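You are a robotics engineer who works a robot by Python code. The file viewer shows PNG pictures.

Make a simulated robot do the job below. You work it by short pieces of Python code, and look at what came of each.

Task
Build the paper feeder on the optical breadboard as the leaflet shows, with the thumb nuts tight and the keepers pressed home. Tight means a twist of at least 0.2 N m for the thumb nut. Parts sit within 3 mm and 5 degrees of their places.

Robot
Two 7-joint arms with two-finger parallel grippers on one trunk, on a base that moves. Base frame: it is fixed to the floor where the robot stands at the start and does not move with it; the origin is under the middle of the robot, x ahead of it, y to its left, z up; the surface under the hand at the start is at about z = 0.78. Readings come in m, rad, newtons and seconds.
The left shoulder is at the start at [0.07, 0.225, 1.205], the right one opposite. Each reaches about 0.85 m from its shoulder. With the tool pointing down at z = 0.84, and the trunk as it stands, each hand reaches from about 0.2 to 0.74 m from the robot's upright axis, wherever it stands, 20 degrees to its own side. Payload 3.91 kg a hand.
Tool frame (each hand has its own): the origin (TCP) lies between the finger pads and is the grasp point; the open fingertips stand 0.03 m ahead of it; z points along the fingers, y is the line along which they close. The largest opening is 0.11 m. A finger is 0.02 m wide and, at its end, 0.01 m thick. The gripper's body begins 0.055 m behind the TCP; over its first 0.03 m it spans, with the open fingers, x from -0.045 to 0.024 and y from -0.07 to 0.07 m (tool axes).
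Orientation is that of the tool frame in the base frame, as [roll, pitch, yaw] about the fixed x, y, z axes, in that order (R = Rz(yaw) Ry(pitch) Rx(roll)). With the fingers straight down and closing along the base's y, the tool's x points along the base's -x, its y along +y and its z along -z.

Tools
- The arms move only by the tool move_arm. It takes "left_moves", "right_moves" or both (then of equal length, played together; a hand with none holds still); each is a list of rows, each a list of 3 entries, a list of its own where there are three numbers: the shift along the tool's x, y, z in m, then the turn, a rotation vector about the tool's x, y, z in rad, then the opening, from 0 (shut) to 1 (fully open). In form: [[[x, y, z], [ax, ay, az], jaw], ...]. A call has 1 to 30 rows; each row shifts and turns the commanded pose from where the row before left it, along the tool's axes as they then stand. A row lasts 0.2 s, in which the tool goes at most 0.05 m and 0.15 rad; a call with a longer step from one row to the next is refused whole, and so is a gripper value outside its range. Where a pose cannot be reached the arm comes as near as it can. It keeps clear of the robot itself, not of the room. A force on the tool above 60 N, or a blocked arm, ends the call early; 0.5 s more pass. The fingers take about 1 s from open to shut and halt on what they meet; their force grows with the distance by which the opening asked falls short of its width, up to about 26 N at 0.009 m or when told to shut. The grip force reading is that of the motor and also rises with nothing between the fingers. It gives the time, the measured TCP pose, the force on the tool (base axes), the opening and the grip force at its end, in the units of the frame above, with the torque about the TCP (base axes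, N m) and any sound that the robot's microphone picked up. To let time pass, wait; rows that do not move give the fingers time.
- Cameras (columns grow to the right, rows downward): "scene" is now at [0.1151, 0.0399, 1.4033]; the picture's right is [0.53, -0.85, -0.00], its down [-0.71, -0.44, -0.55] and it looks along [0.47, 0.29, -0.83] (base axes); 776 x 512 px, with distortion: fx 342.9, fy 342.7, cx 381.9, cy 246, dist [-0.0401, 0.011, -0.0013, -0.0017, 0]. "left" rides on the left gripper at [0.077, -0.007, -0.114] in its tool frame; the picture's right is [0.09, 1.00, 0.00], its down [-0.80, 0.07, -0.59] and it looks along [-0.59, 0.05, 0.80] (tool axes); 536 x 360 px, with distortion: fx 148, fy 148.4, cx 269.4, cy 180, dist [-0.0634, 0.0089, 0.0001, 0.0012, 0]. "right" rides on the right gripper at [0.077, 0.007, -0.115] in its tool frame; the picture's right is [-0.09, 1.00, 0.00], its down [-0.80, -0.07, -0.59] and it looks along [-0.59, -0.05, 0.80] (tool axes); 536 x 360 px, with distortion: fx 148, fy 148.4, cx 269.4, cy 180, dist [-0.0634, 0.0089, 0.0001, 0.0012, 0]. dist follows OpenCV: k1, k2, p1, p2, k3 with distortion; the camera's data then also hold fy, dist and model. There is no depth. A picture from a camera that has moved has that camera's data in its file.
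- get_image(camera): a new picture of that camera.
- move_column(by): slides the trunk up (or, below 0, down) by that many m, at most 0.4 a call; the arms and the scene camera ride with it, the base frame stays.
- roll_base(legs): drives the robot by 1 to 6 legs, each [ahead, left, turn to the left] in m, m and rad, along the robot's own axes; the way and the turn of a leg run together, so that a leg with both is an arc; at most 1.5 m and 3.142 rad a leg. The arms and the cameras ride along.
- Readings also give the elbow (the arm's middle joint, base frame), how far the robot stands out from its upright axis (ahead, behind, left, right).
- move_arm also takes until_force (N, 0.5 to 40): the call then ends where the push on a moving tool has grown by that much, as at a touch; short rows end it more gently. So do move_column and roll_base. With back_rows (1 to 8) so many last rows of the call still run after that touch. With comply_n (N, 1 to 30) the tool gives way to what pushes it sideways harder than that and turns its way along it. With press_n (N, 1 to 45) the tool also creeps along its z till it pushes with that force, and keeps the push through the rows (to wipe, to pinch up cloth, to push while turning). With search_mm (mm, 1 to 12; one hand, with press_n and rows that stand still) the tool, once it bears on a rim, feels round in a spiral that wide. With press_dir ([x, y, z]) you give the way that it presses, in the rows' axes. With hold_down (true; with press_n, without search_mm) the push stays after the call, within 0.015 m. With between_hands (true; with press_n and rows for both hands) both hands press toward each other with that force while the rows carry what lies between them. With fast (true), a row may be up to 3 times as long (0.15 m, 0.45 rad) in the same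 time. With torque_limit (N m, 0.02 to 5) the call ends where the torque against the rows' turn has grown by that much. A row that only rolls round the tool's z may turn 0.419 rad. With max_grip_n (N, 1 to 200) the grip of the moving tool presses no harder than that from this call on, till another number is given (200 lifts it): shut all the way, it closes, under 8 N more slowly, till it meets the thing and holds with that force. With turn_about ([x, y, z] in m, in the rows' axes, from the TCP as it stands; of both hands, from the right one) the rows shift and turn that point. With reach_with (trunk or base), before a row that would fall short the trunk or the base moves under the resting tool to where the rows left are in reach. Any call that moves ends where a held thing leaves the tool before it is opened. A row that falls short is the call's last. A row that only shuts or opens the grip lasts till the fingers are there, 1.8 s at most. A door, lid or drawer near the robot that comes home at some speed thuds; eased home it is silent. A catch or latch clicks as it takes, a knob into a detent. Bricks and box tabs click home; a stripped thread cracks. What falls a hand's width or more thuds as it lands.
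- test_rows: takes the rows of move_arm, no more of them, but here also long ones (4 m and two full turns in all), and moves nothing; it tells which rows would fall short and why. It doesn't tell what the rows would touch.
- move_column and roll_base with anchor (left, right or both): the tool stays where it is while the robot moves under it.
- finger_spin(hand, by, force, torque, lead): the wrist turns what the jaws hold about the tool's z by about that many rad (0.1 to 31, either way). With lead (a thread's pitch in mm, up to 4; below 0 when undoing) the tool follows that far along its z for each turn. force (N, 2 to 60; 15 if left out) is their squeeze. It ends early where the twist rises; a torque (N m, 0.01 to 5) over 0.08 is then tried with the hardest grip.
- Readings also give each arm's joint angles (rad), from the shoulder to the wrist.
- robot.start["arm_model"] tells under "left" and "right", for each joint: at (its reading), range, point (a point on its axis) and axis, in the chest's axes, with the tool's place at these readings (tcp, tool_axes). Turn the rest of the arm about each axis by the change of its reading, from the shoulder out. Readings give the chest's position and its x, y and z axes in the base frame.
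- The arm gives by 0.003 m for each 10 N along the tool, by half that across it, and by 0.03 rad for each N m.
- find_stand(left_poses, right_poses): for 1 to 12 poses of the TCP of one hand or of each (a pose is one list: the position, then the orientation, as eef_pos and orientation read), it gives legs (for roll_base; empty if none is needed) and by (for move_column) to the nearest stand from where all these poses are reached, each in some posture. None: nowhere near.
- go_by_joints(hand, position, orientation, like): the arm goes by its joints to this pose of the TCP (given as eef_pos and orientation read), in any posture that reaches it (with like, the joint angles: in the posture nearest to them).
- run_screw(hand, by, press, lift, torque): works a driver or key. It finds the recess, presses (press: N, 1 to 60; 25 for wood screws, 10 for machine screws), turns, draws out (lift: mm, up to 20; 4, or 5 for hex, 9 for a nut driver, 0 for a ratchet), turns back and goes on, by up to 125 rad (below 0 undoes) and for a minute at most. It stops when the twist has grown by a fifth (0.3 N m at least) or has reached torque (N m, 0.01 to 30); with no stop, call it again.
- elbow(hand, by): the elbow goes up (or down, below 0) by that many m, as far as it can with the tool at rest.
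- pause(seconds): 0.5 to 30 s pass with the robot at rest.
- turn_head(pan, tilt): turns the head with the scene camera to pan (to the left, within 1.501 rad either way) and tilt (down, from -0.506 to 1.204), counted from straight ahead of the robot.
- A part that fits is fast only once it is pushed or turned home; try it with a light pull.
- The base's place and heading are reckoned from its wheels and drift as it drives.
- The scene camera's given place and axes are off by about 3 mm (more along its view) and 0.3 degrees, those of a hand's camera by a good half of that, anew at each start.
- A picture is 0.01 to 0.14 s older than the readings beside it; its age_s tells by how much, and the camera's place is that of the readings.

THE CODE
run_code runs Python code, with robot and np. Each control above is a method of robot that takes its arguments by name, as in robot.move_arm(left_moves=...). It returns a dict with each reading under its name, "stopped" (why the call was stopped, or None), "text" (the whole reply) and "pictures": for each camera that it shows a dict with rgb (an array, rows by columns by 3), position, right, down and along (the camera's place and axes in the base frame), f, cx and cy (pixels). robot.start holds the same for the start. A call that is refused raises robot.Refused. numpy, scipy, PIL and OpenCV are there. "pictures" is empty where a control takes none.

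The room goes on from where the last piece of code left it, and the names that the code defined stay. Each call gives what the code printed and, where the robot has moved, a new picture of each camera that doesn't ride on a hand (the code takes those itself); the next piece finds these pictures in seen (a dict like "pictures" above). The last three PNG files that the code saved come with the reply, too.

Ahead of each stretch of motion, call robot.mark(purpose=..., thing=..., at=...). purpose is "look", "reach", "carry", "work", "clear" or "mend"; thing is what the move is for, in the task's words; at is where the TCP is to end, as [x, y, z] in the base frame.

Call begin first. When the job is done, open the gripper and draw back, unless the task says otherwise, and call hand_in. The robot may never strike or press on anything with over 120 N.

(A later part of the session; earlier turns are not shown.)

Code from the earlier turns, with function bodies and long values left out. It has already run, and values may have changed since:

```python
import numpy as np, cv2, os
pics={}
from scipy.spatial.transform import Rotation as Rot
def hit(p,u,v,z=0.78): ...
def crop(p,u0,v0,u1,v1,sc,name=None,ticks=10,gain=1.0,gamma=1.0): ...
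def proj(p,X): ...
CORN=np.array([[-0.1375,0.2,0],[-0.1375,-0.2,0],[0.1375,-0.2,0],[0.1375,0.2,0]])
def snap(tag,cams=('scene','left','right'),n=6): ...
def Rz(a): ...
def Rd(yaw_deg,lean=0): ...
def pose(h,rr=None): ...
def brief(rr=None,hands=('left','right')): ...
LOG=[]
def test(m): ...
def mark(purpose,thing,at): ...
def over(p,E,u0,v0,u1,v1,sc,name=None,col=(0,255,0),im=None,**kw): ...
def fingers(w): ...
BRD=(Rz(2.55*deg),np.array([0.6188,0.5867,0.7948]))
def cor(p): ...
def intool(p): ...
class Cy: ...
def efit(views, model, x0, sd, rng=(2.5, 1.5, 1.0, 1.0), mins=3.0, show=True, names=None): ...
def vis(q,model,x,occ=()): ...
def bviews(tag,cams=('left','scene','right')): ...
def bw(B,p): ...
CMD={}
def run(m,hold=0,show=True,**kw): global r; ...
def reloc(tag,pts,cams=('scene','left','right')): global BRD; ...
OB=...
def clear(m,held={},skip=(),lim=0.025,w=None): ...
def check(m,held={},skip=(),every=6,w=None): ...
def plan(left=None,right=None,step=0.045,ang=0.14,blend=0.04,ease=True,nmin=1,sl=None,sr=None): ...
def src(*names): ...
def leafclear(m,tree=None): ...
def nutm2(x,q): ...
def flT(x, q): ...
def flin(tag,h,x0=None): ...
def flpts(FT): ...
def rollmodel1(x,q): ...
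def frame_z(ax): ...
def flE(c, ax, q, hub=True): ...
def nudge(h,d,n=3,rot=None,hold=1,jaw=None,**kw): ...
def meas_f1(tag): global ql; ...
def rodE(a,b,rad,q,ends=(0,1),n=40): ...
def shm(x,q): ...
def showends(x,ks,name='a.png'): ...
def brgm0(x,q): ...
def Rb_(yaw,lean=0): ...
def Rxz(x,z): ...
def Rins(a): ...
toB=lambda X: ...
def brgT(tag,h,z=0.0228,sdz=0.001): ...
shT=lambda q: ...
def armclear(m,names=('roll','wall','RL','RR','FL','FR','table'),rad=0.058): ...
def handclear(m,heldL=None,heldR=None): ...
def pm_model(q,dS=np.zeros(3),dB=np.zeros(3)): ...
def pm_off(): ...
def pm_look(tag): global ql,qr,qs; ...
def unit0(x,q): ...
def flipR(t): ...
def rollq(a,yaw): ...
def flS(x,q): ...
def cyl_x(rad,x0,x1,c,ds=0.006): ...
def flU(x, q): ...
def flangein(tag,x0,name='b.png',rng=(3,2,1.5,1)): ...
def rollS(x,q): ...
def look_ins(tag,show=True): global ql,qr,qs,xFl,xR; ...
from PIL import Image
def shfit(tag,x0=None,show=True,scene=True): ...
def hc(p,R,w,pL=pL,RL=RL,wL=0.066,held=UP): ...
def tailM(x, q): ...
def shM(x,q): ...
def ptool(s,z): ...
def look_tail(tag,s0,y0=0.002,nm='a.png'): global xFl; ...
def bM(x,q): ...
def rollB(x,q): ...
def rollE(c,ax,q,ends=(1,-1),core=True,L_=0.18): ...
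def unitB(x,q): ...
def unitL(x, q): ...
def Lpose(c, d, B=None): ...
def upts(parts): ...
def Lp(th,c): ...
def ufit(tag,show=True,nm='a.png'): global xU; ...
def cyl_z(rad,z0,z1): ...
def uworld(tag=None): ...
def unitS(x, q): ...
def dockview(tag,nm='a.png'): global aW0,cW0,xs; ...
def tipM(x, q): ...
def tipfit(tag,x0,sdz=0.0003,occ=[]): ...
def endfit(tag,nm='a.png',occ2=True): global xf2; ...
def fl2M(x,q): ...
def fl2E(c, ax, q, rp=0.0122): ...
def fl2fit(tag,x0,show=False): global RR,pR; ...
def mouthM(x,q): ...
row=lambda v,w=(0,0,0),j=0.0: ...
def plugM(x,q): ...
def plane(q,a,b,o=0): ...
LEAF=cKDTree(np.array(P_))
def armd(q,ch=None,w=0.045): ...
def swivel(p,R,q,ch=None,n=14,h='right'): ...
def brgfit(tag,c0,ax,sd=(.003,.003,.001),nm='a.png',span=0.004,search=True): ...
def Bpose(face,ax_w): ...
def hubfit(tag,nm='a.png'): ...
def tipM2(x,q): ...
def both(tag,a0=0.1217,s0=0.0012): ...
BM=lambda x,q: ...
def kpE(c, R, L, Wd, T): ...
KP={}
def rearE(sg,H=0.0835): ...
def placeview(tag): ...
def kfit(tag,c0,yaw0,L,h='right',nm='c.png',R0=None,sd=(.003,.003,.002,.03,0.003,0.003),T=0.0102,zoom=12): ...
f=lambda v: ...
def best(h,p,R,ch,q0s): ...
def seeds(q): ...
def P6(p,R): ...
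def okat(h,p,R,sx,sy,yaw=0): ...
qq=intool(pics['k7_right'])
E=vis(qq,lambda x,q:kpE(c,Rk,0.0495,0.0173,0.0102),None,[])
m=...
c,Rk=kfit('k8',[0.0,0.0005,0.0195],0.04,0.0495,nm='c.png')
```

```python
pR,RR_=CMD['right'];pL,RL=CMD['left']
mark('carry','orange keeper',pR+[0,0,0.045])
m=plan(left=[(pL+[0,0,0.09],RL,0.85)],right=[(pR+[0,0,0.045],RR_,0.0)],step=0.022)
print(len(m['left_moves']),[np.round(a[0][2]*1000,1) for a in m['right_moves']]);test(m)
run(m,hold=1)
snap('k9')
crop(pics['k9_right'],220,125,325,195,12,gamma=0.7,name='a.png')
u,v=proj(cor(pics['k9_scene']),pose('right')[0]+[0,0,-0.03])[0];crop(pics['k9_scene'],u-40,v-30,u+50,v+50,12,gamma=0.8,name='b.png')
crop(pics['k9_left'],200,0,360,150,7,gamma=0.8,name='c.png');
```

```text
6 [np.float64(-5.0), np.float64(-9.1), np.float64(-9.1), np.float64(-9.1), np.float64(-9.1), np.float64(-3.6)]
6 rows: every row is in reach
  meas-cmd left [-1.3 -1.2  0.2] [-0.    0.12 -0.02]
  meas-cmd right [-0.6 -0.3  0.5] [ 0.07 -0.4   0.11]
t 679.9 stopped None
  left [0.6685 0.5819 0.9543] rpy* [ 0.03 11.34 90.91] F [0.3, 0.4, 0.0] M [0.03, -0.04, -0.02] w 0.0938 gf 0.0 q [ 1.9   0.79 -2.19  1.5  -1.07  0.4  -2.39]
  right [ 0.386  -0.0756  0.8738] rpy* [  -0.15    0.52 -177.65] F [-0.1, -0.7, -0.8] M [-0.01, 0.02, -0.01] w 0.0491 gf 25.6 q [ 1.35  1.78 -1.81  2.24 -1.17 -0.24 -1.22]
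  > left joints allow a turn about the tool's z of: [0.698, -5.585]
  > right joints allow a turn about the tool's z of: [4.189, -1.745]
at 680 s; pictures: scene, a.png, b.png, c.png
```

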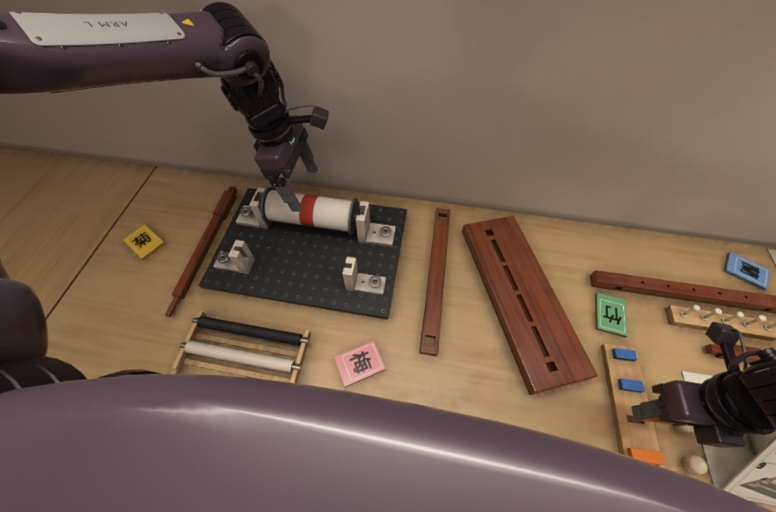

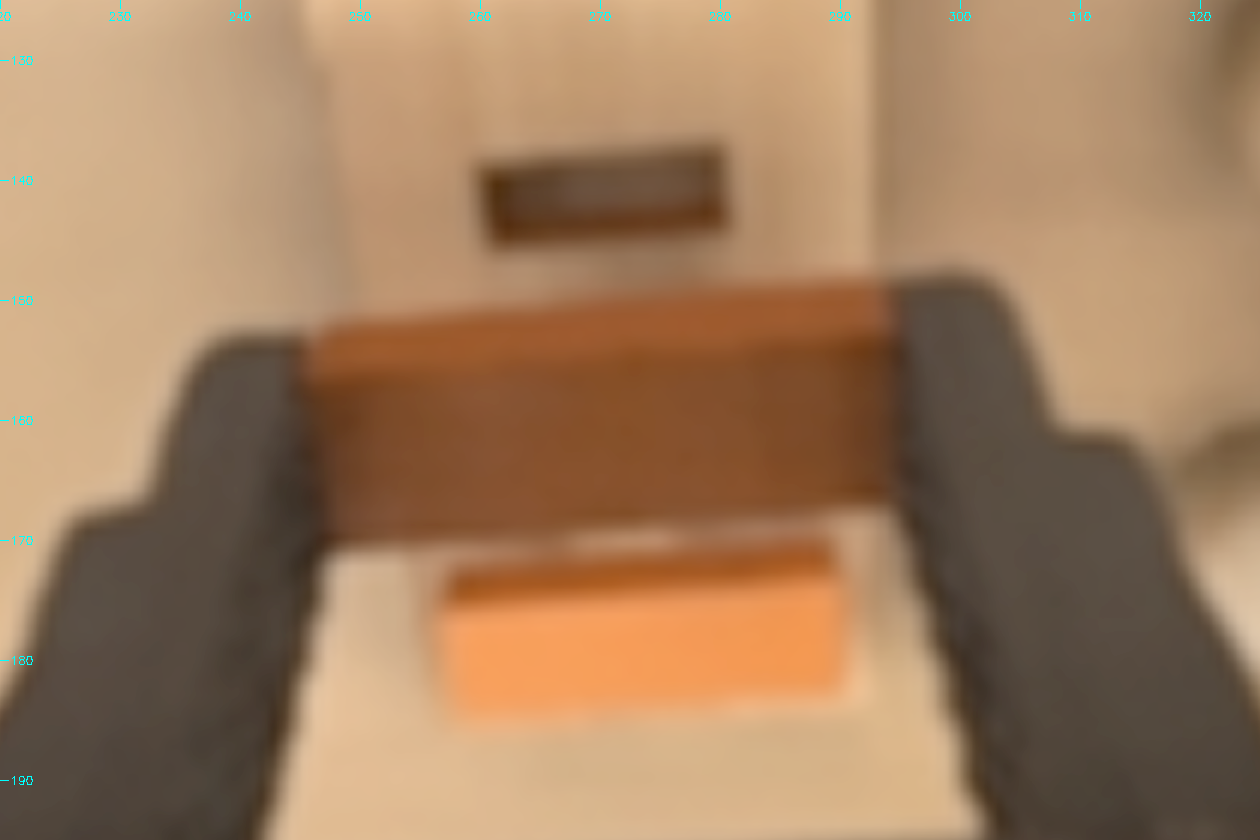

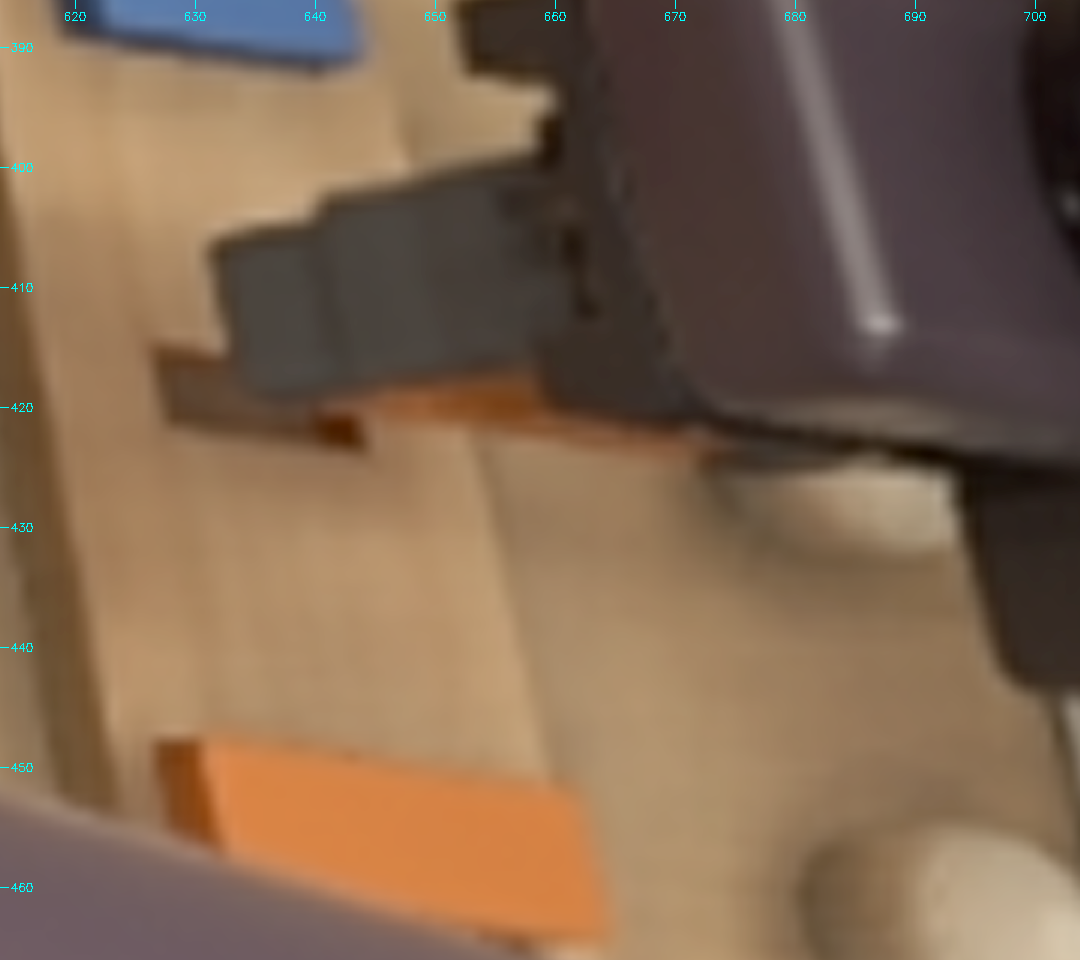

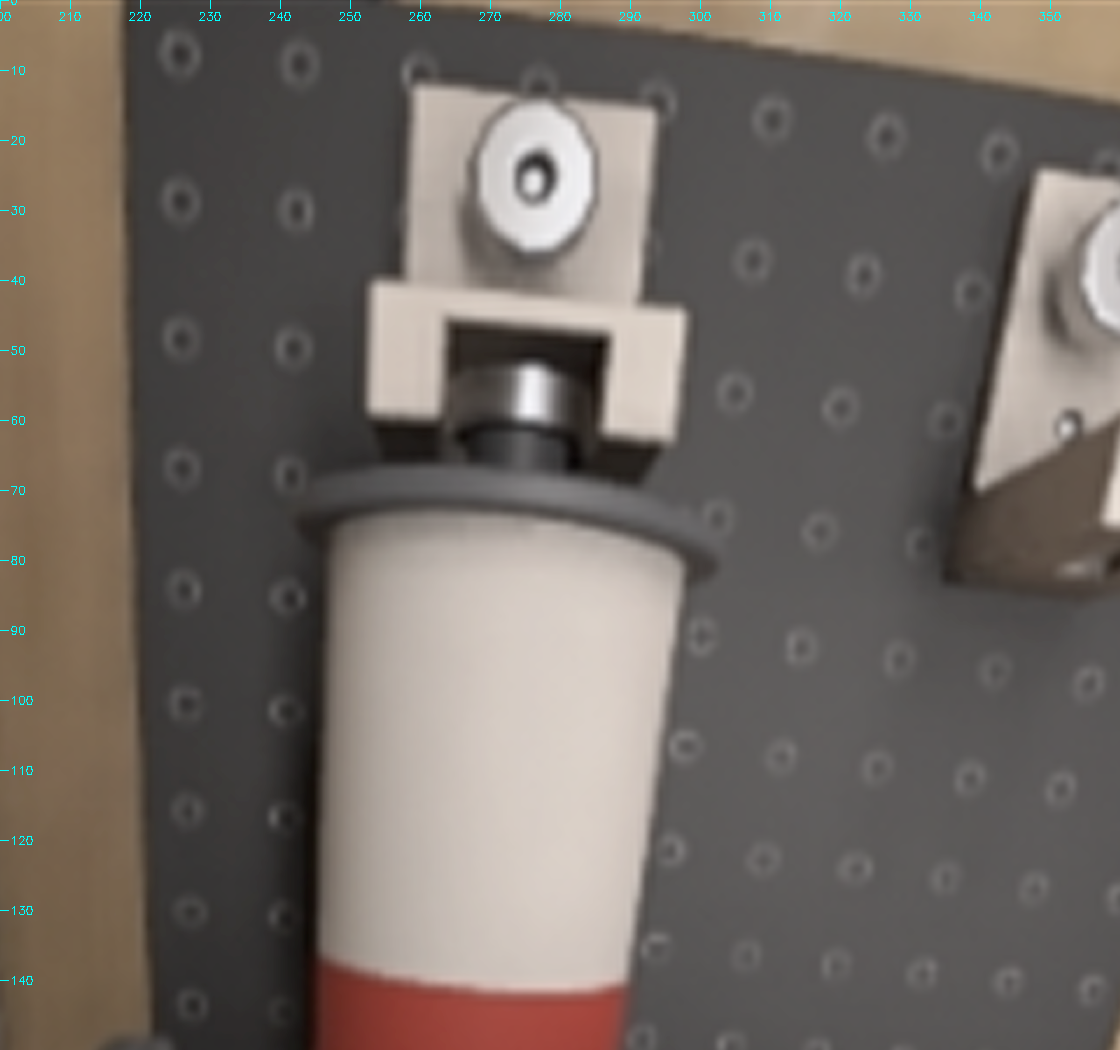

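```python
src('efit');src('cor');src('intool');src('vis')
q=cor(pics['k9_right'])
S=np.array([hit(q,u,v,0.7975) for u,v in[(259.7,138.4),(280.5,137.0),(281,144.3),(260.5,145.8)]]);print(S,S.mean(0))
O=np.array([hit(q,u,v,0.8078) for u,v in[(256.3,175.5),(290.5,173),(290.3,182.7),(257.7,185)]]);print(O,O.mean(0),KP['o1'][:3])
qs=cor(pics['k9_scene']);S2=np.array([hit(qs,u,v,0.7975) for u,v in[(626.3,414.8),(627.8,421.3),(644.5,423.7)]]);print(S2)
for nm,qq_ in(('r',q),('s',qs)):
    for k in('b2','b1','o1'):
        try:
            R0=Rz(np.pi/2+0.042);x=efit([(qq_,[])],lambda x,q:kpE(x[:3],R0@Rz(x[3]),KP[k][4],0.0174,0.0102),np.r_[KP[k][:3],0],[.003,.003,.0003,.02],names='x y z yaw'.split(),rng=(2,1.5,1),mins=2);print(nm,k,x)
        except Exception as e: print(nm,k,e)
```

```text
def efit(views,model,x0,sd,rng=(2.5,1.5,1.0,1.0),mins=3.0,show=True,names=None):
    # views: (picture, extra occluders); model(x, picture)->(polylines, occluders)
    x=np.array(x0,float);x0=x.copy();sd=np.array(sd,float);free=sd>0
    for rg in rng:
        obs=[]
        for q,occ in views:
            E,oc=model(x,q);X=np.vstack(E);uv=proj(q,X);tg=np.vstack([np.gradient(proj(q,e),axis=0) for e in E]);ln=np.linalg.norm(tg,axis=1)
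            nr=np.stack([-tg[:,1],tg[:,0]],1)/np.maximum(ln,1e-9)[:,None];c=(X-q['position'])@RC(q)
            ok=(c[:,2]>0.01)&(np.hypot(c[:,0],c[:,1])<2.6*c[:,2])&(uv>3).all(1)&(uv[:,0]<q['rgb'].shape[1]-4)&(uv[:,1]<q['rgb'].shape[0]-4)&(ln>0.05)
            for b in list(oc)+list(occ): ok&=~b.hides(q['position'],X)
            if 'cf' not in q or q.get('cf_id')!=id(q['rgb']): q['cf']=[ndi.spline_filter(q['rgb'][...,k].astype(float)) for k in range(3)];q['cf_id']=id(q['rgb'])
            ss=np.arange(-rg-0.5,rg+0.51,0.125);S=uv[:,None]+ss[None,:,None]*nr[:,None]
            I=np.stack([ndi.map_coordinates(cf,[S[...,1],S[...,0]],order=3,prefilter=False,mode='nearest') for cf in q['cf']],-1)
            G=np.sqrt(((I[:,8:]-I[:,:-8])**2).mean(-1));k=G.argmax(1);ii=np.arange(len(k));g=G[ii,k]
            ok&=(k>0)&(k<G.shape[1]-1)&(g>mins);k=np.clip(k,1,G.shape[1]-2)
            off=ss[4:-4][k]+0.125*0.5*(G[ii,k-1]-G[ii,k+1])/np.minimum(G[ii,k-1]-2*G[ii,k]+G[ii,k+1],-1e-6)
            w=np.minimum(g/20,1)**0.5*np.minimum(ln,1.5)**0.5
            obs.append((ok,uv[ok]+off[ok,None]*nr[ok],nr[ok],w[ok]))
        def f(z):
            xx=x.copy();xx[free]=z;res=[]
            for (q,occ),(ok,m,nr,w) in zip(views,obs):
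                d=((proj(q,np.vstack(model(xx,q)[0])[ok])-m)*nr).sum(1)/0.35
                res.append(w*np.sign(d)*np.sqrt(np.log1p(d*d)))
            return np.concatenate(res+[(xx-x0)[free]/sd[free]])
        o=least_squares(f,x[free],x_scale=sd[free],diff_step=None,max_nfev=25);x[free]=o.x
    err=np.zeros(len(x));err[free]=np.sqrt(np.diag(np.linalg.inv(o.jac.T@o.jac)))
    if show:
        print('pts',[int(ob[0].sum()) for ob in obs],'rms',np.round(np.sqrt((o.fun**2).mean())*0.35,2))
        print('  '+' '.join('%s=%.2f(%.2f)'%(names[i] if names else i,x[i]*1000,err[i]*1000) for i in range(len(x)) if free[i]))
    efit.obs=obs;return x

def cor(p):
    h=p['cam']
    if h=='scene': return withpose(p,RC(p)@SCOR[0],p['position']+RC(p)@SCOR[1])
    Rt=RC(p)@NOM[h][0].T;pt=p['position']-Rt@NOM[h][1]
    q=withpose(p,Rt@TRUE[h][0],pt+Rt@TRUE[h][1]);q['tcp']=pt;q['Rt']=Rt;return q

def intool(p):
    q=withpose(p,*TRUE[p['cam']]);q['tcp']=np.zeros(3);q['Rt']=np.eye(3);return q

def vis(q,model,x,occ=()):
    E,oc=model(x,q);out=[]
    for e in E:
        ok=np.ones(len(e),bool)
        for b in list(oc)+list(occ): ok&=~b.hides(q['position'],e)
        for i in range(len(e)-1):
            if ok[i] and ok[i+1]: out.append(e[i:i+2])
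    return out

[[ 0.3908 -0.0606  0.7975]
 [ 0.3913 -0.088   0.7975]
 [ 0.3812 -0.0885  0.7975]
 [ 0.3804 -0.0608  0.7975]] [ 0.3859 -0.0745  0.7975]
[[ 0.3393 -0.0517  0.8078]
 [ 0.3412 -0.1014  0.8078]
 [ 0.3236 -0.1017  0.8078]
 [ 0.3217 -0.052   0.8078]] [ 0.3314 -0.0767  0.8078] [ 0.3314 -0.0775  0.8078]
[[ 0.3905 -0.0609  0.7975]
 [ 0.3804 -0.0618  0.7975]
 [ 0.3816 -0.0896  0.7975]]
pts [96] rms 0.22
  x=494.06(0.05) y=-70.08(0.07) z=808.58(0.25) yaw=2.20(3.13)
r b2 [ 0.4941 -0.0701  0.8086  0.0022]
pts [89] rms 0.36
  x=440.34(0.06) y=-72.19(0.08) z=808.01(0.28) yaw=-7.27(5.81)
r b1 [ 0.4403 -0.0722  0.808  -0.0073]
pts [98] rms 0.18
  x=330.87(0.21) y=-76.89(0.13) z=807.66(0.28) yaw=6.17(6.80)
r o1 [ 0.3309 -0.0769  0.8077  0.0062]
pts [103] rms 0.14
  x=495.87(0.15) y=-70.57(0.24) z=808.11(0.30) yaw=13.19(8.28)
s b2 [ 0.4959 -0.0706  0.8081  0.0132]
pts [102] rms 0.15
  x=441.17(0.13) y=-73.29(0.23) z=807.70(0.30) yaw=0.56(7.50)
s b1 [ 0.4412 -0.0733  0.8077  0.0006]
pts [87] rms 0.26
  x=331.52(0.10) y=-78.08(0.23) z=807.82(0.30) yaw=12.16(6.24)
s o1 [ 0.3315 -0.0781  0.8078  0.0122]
at 680 s; pictures: none, as the robot has not moved
```

```python
DY=0.29
pR,RR_=CMD['right'];pL,RL=CMD['left']
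tR=bw(BRD,[0.05,-0.114,0.0835+0.032+0.055])-[0,DY,0];print(tR)
m=plan(left=[(pL+[-0.05,0.0,0.035],Rd(91,8),0.7),(np.array([0.42,0.62,1.0]),Rd(91,0),0.45)],right=[(pR+[0.02,0.04,0.06],Rd(170),0.0),(tR,Rb_(90),0.0)],blend=0.06)
check(m);leafclear({'right_moves':m['right_moves']})
```

```text
[0.6725 0.1745 0.9682]
13 rows: left hand would fall short: row 13 (row 13: joint 3, 5 at its end (1 is at the shoulder); short by 0.007 m and 0.0 rad; another posture of the arm reaches the last pose; with reach_with the robot looks for a place from which the rows are in reach)
 clearance left {}
 clearance right {}
   5 [0.568 0.59  0.994] [ 2.11  0.86 -2.22  1.94 -1.34  0.18 -2.13] e 0.000 elbow [0.38 0.76 1.34]
   11 [0.425 0.616 1.002] [ 2.41  1.41 -2.35  2.46 -1.47  0.11 -2.11] e 0.028 elbow [0.25 0.84 1.28]
   12 [0.415 0.618 1.003] [ 2.5   1.45 -2.43  2.49 -1.47  0.11 -2.12] e 0.041 elbow [0.24 0.84 1.28]
   5 [0.504 0.044 0.95 ] [ 1.56  1.19 -1.67  2.13 -1.47 -0.07  0.06] e 0.007 elbow [ 0.32 -0.18  1.24]
   11 [0.657 0.165 0.972] [ 1.65  0.54 -1.72  1.46 -1.47  0.07  0.83] e 0.001 elbow [ 0.46 -0.04  1.26]
   12 [0.667 0.173 0.974] [ 1.66  0.49 -1.72  1.39 -1.47  0.08  0.87] e 0.000 elbow [ 0.46 -0.03  1.26]
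right {'body': (np.float64(0.064), 0), 'cam': (np.float64(0.099), 0), 'fing': (np.float64(0.105), 0), 'arm': (np.float64(0.077), 0)}
at 680 s; pictures: scene
```

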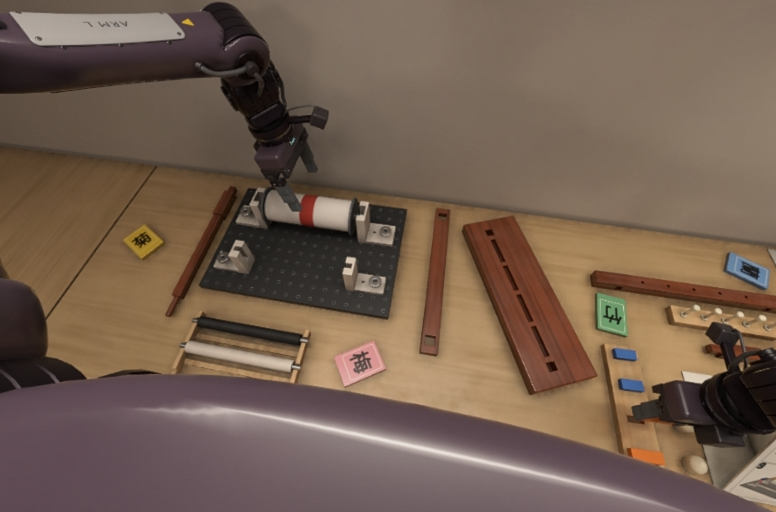

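```python
tR=bw(BRD,[0.05,-0.114,0.0835+0.032+0.045])-[0,DY,0]
m=plan(left=[(pL+[-0.06,0.005,0.015],Rd(91,8),0.7),(np.array([0.48,0.63,0.955]),Rd(91,0),0.45)],right=[(pR+[0.025,0.04,0.05],Rd(170),0.0),(tR,Rb_(90),0.0)],blend=0.06)
OB['roll']=[Cy(0.033,-0.09,0.09,frame_z(np.array([0,1.,0])),np.array([0.05,0,0.0586])),Cy(0.04,0.09,0.095,frame_z(np.array([0,1.,0])),np.array([0.05,0,0.0586])),Cy(0.04,-0.095,-0.09,frame_z(np.array([0,1.,0])),np.array([0.05,0,0.0586]))]
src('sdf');check(m);clear(m,lim=0.06)
```

```text
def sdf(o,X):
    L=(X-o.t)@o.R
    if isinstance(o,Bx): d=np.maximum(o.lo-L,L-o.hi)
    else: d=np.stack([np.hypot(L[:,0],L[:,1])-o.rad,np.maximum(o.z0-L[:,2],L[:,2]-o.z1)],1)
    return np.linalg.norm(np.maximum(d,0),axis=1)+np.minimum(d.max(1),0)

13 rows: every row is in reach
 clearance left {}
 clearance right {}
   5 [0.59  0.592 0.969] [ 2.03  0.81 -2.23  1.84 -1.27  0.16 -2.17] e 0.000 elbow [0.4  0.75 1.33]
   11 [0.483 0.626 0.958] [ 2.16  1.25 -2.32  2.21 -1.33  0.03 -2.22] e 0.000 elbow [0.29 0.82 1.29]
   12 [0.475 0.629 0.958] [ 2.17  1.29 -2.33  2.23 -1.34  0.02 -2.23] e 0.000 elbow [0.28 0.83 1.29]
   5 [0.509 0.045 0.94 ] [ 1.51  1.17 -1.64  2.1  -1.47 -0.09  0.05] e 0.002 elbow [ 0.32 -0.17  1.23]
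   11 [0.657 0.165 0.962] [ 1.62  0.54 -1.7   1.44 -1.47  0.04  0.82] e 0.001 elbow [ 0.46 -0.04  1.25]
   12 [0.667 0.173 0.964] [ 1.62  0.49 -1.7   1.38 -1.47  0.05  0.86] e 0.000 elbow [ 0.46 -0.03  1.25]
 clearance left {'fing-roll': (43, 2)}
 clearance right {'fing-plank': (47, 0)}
at 680 s; pictures: scene
```

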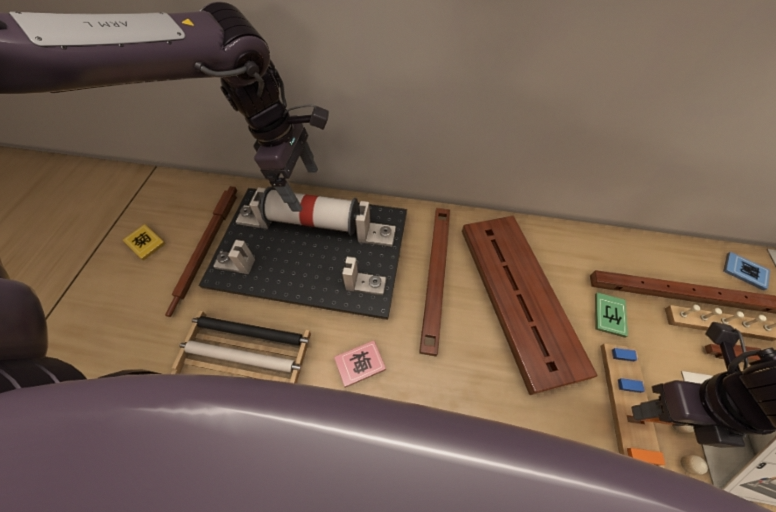

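```python
mark('carry','orange keeper',tR)
run(m,hold=1);snap('k10')
qs=cor(pics['k10_scene']);u,v=proj(qs,pose('right')[0]+[0,0,-0.03])[0];crop(qs,u-35,v-35,u+35,v+25,16,gamma=0.8,name='b.png')
u,v=proj(qs,bw(BRD,[0.05,0,0.06]))[0];crop(qs,u-80,v-40,u+90,v+40,9,gamma=0.75,name='a.png')
qs=cor(pics['k10_scene']);print([np.round(hit(qs,u,v,0.7975),4) for u,v in[(626.3,414.8),(627.8,421.3),(644.5,423.7)]])
crop(qs,595,335,675,470,7,name='c.png');
```

```text
meas-cmd left [-0.7 -0.3  0.3] [-0.17 -0.04 -0.27]
  meas-cmd right [1.3 0.8 1.5] [-0.39 -0.56 -0.01]
t 684.4 stopped None
  left [0.4793 0.6297 0.9553] rpy* [-0.03  0.17 90.73] F [-0.1, 0.7, -0.3] M [-0.01, -0.01, -0.02] w 0.0497 gf 0.2 q [ 2.17  1.29 -2.33  2.24 -1.34  0.02 -2.23]
  right [0.6738 0.1753 0.9597] rpy* [-0.55  0.4  91.31] F [0.0, -0.3, -0.8] M [0.02, 0.01, -0.01] w 0.0491 gf 25.8 q [ 1.81  0.44 -2.01  1.43 -1.27  0.24  0.95]
  > left joints allow a turn about the tool's z of: [0.698, -5.236]
  > right joints allow a turn about the tool's z of: [2.094, -4.189]
[array([ 0.3911, -0.0597,  0.7975]), array([ 0.381 , -0.0605,  0.7975]), array([ 0.3822, -0.0884,  0.7975])]
at 684 s; pictures: scene, b.png, a.png, c.png
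```

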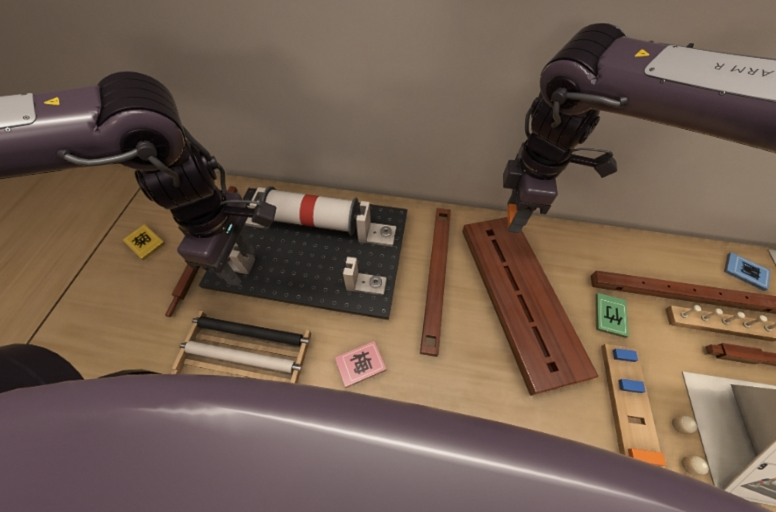

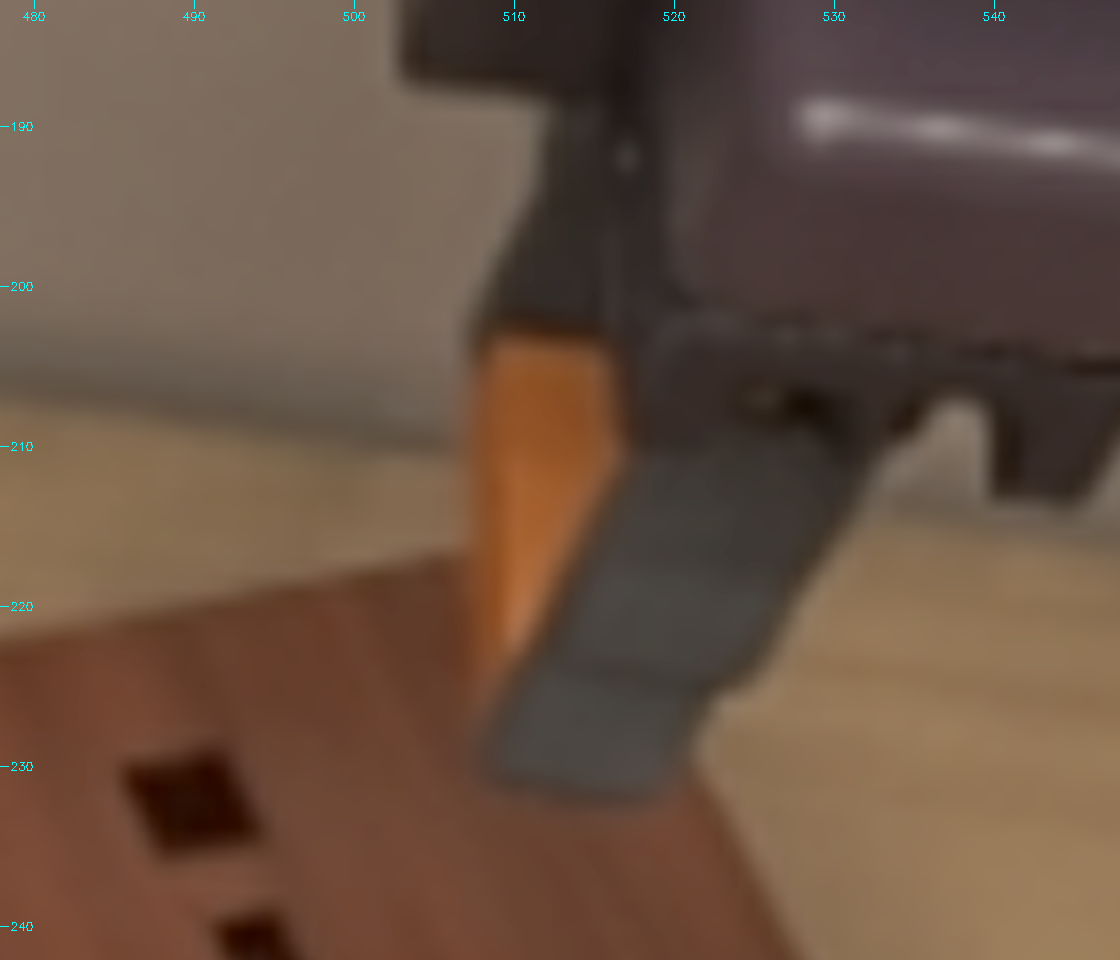

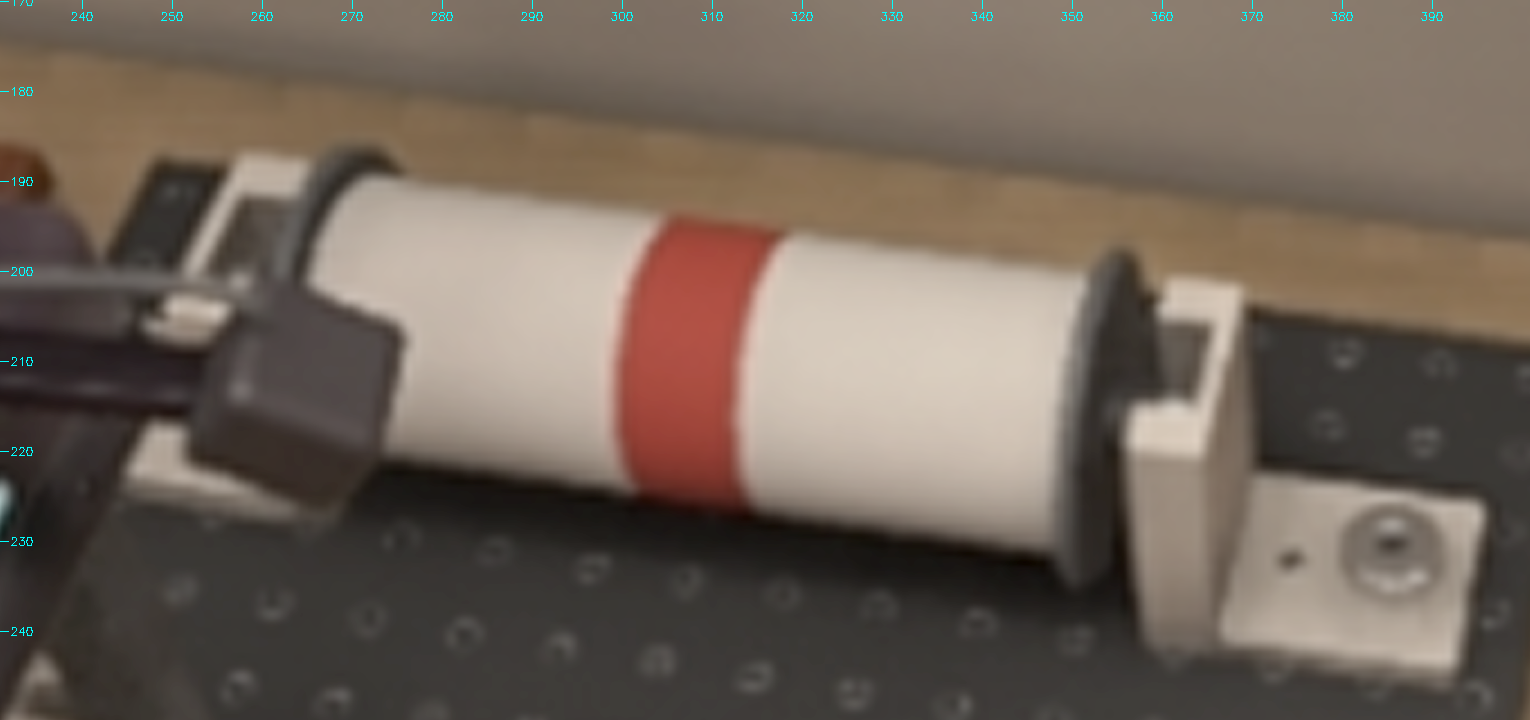

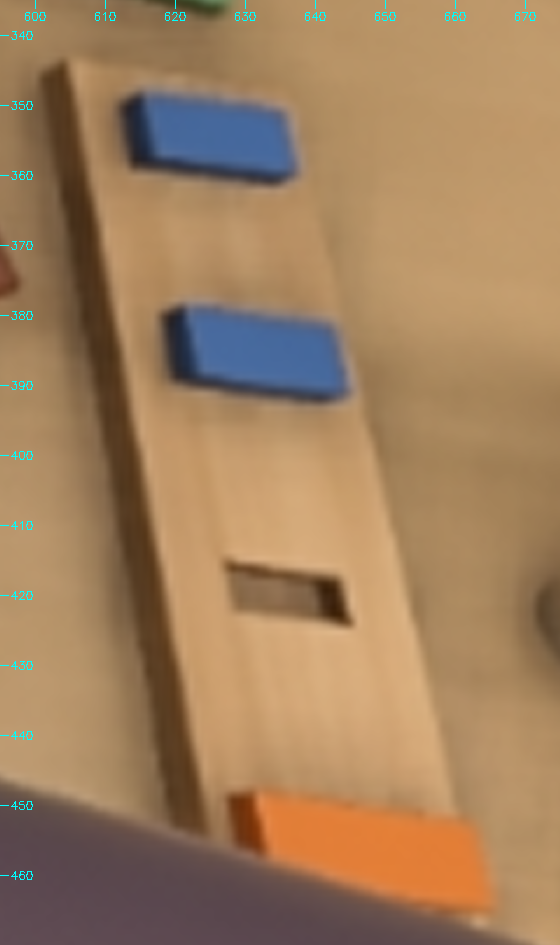

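```python
BRD_old=BRD;KPb={k:((v[:3]-BRD[1])@BRD[0],v[3]-Rot.from_matrix(BRD[0]).as_euler('xyz')[2]) for k,v in KP.items()}
LEAFb=(LEAF.data-BRD[1])@BRD[0]
mark('carry','orange keeper',tR+[0,DY,0])
r=robot.roll_base(legs=[[0,DY,0]]);CMD.clear();brief();print(r['robot x, y, heading'],r['chest position'])
snap('k11');qs=cor(pics['k11_scene']);print(np.round(proj(qs,np.array([bw(BRD,c) for c in CORN]))))
im=Image.fromarray(pics['k11_scene']['rgb']);im.resize((1552,1024),Image.LANCZOS).save('a.png')
```

```text
t 687.0 stopped None
  left [0.4774 0.9191 0.9557] rpy* [ 0.15  0.23 91.08] F [0.3, 0.3, 0.2] M [-0.02, 0.0, 0.01] w 0.0497 gf 0.0 q [ 2.18  1.29 -2.33  2.24 -1.34  0.02 -2.23]
  right [0.6727 0.4661 0.9605] rpy* [-0.26  0.23 91.71] F [0.1, 0.8, 0.6] M [-0.03, 0.02, 0.0] w 0.0491 gf 26.8 q [ 1.81  0.45 -2.    1.43 -1.27  0.25  0.95]
[0.1243, 0.6096, 0.002] [0.128, 0.6123, 1.2431]
[[332. 311.]
 [539. 345.]
 [531. 228.]
 [361. 204.]]
at 687 s; pictures: scene, a.png
```

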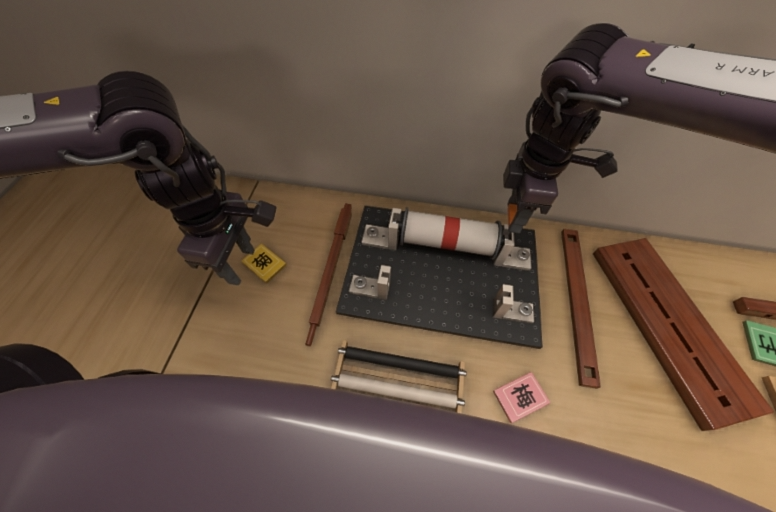

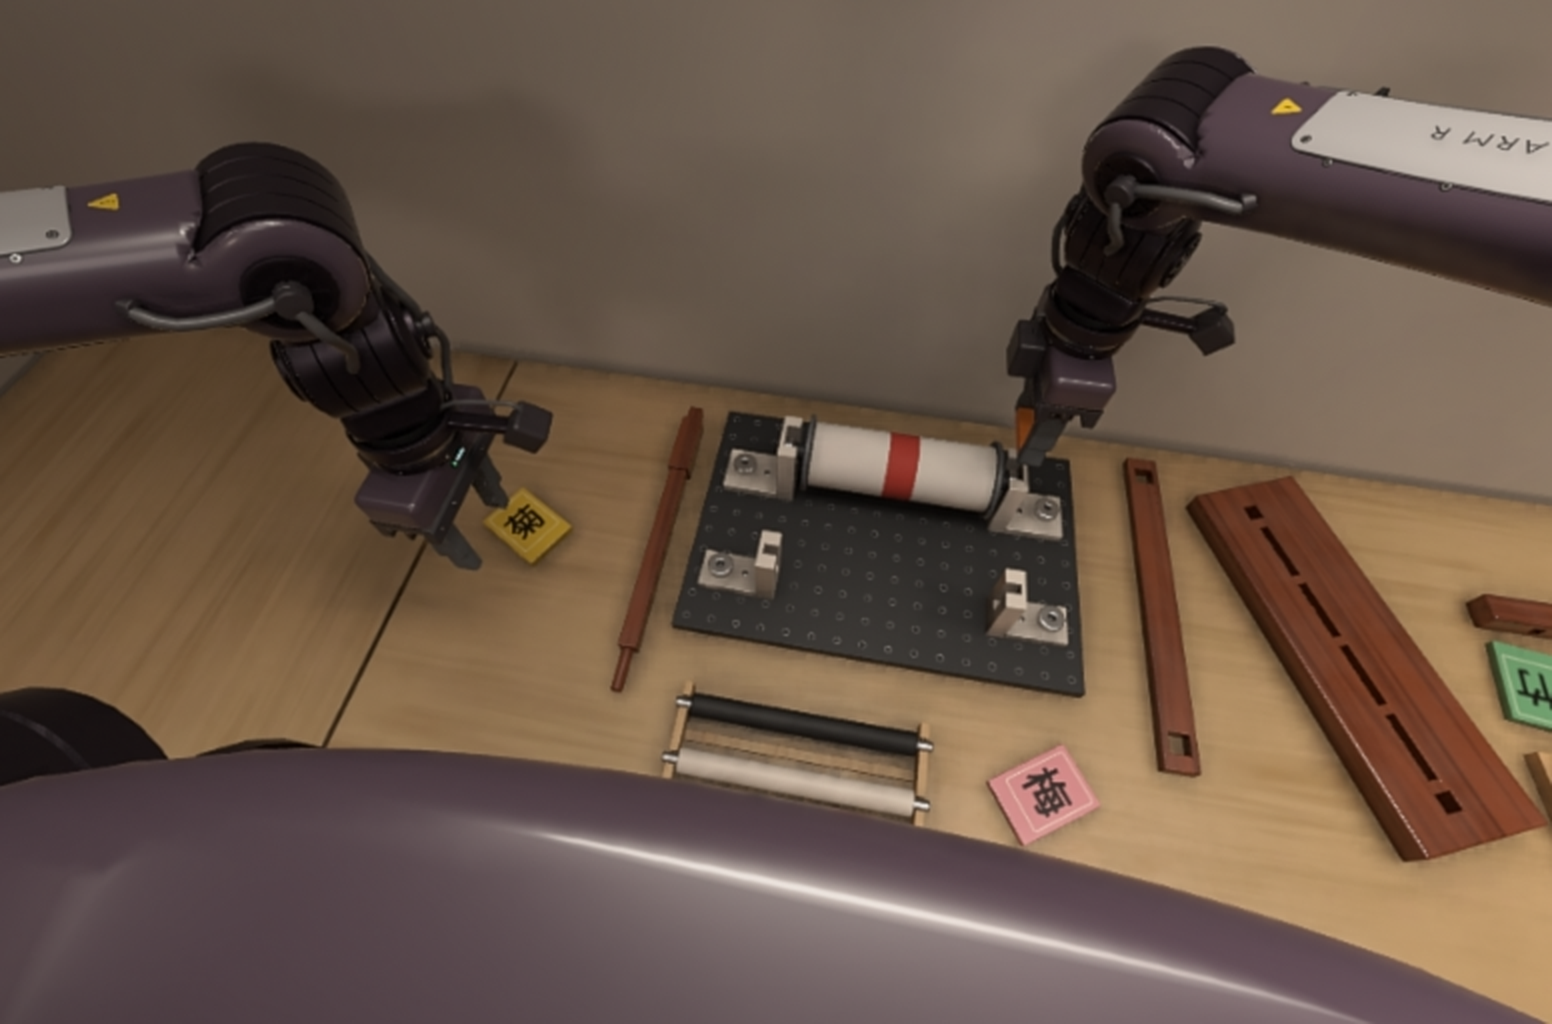

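```python
reloc('k11',[(CORN[0],336.6,312),(CORN[1],542,346),(CORN[3],365,206)],cams=('scene','right'));ey=BRD[0][:,1]
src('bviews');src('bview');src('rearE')
V=bviews('k11',('right','scene'));q=V['right'];print(q['tcp'],q['Rt'])
im=Image.fromarray(pics['k11_right']['rgb']);im.resize((1072,720),Image.LANCZOS).save('a.png')
over(q,rearE(-1),215,85,330,195,11,gamma=0.8,name='b.png');
```

```text
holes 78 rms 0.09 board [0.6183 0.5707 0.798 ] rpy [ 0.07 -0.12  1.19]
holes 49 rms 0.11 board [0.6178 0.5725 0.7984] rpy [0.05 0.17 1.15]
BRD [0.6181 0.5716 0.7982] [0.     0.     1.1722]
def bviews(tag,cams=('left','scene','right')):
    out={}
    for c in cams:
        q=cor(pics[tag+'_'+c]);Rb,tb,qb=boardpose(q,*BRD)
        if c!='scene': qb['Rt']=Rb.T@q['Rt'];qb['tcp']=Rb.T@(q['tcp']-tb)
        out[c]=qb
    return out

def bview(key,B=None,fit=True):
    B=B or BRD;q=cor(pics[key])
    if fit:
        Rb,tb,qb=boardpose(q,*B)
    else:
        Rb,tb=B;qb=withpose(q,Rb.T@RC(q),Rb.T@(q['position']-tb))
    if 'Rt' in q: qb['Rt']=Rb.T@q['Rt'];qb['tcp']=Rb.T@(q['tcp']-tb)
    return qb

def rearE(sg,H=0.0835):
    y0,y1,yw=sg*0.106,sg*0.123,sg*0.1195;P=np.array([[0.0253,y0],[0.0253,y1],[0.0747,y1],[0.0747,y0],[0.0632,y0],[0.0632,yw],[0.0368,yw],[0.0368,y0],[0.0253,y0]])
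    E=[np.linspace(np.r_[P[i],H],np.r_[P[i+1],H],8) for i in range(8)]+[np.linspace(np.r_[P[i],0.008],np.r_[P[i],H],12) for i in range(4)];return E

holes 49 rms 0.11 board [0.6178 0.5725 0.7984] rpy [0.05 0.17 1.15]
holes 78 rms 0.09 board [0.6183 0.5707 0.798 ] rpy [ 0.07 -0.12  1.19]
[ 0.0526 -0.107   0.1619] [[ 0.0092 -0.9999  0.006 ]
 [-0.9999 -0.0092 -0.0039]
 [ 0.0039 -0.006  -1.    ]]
at 687 s; pictures: a.png, b.png
```

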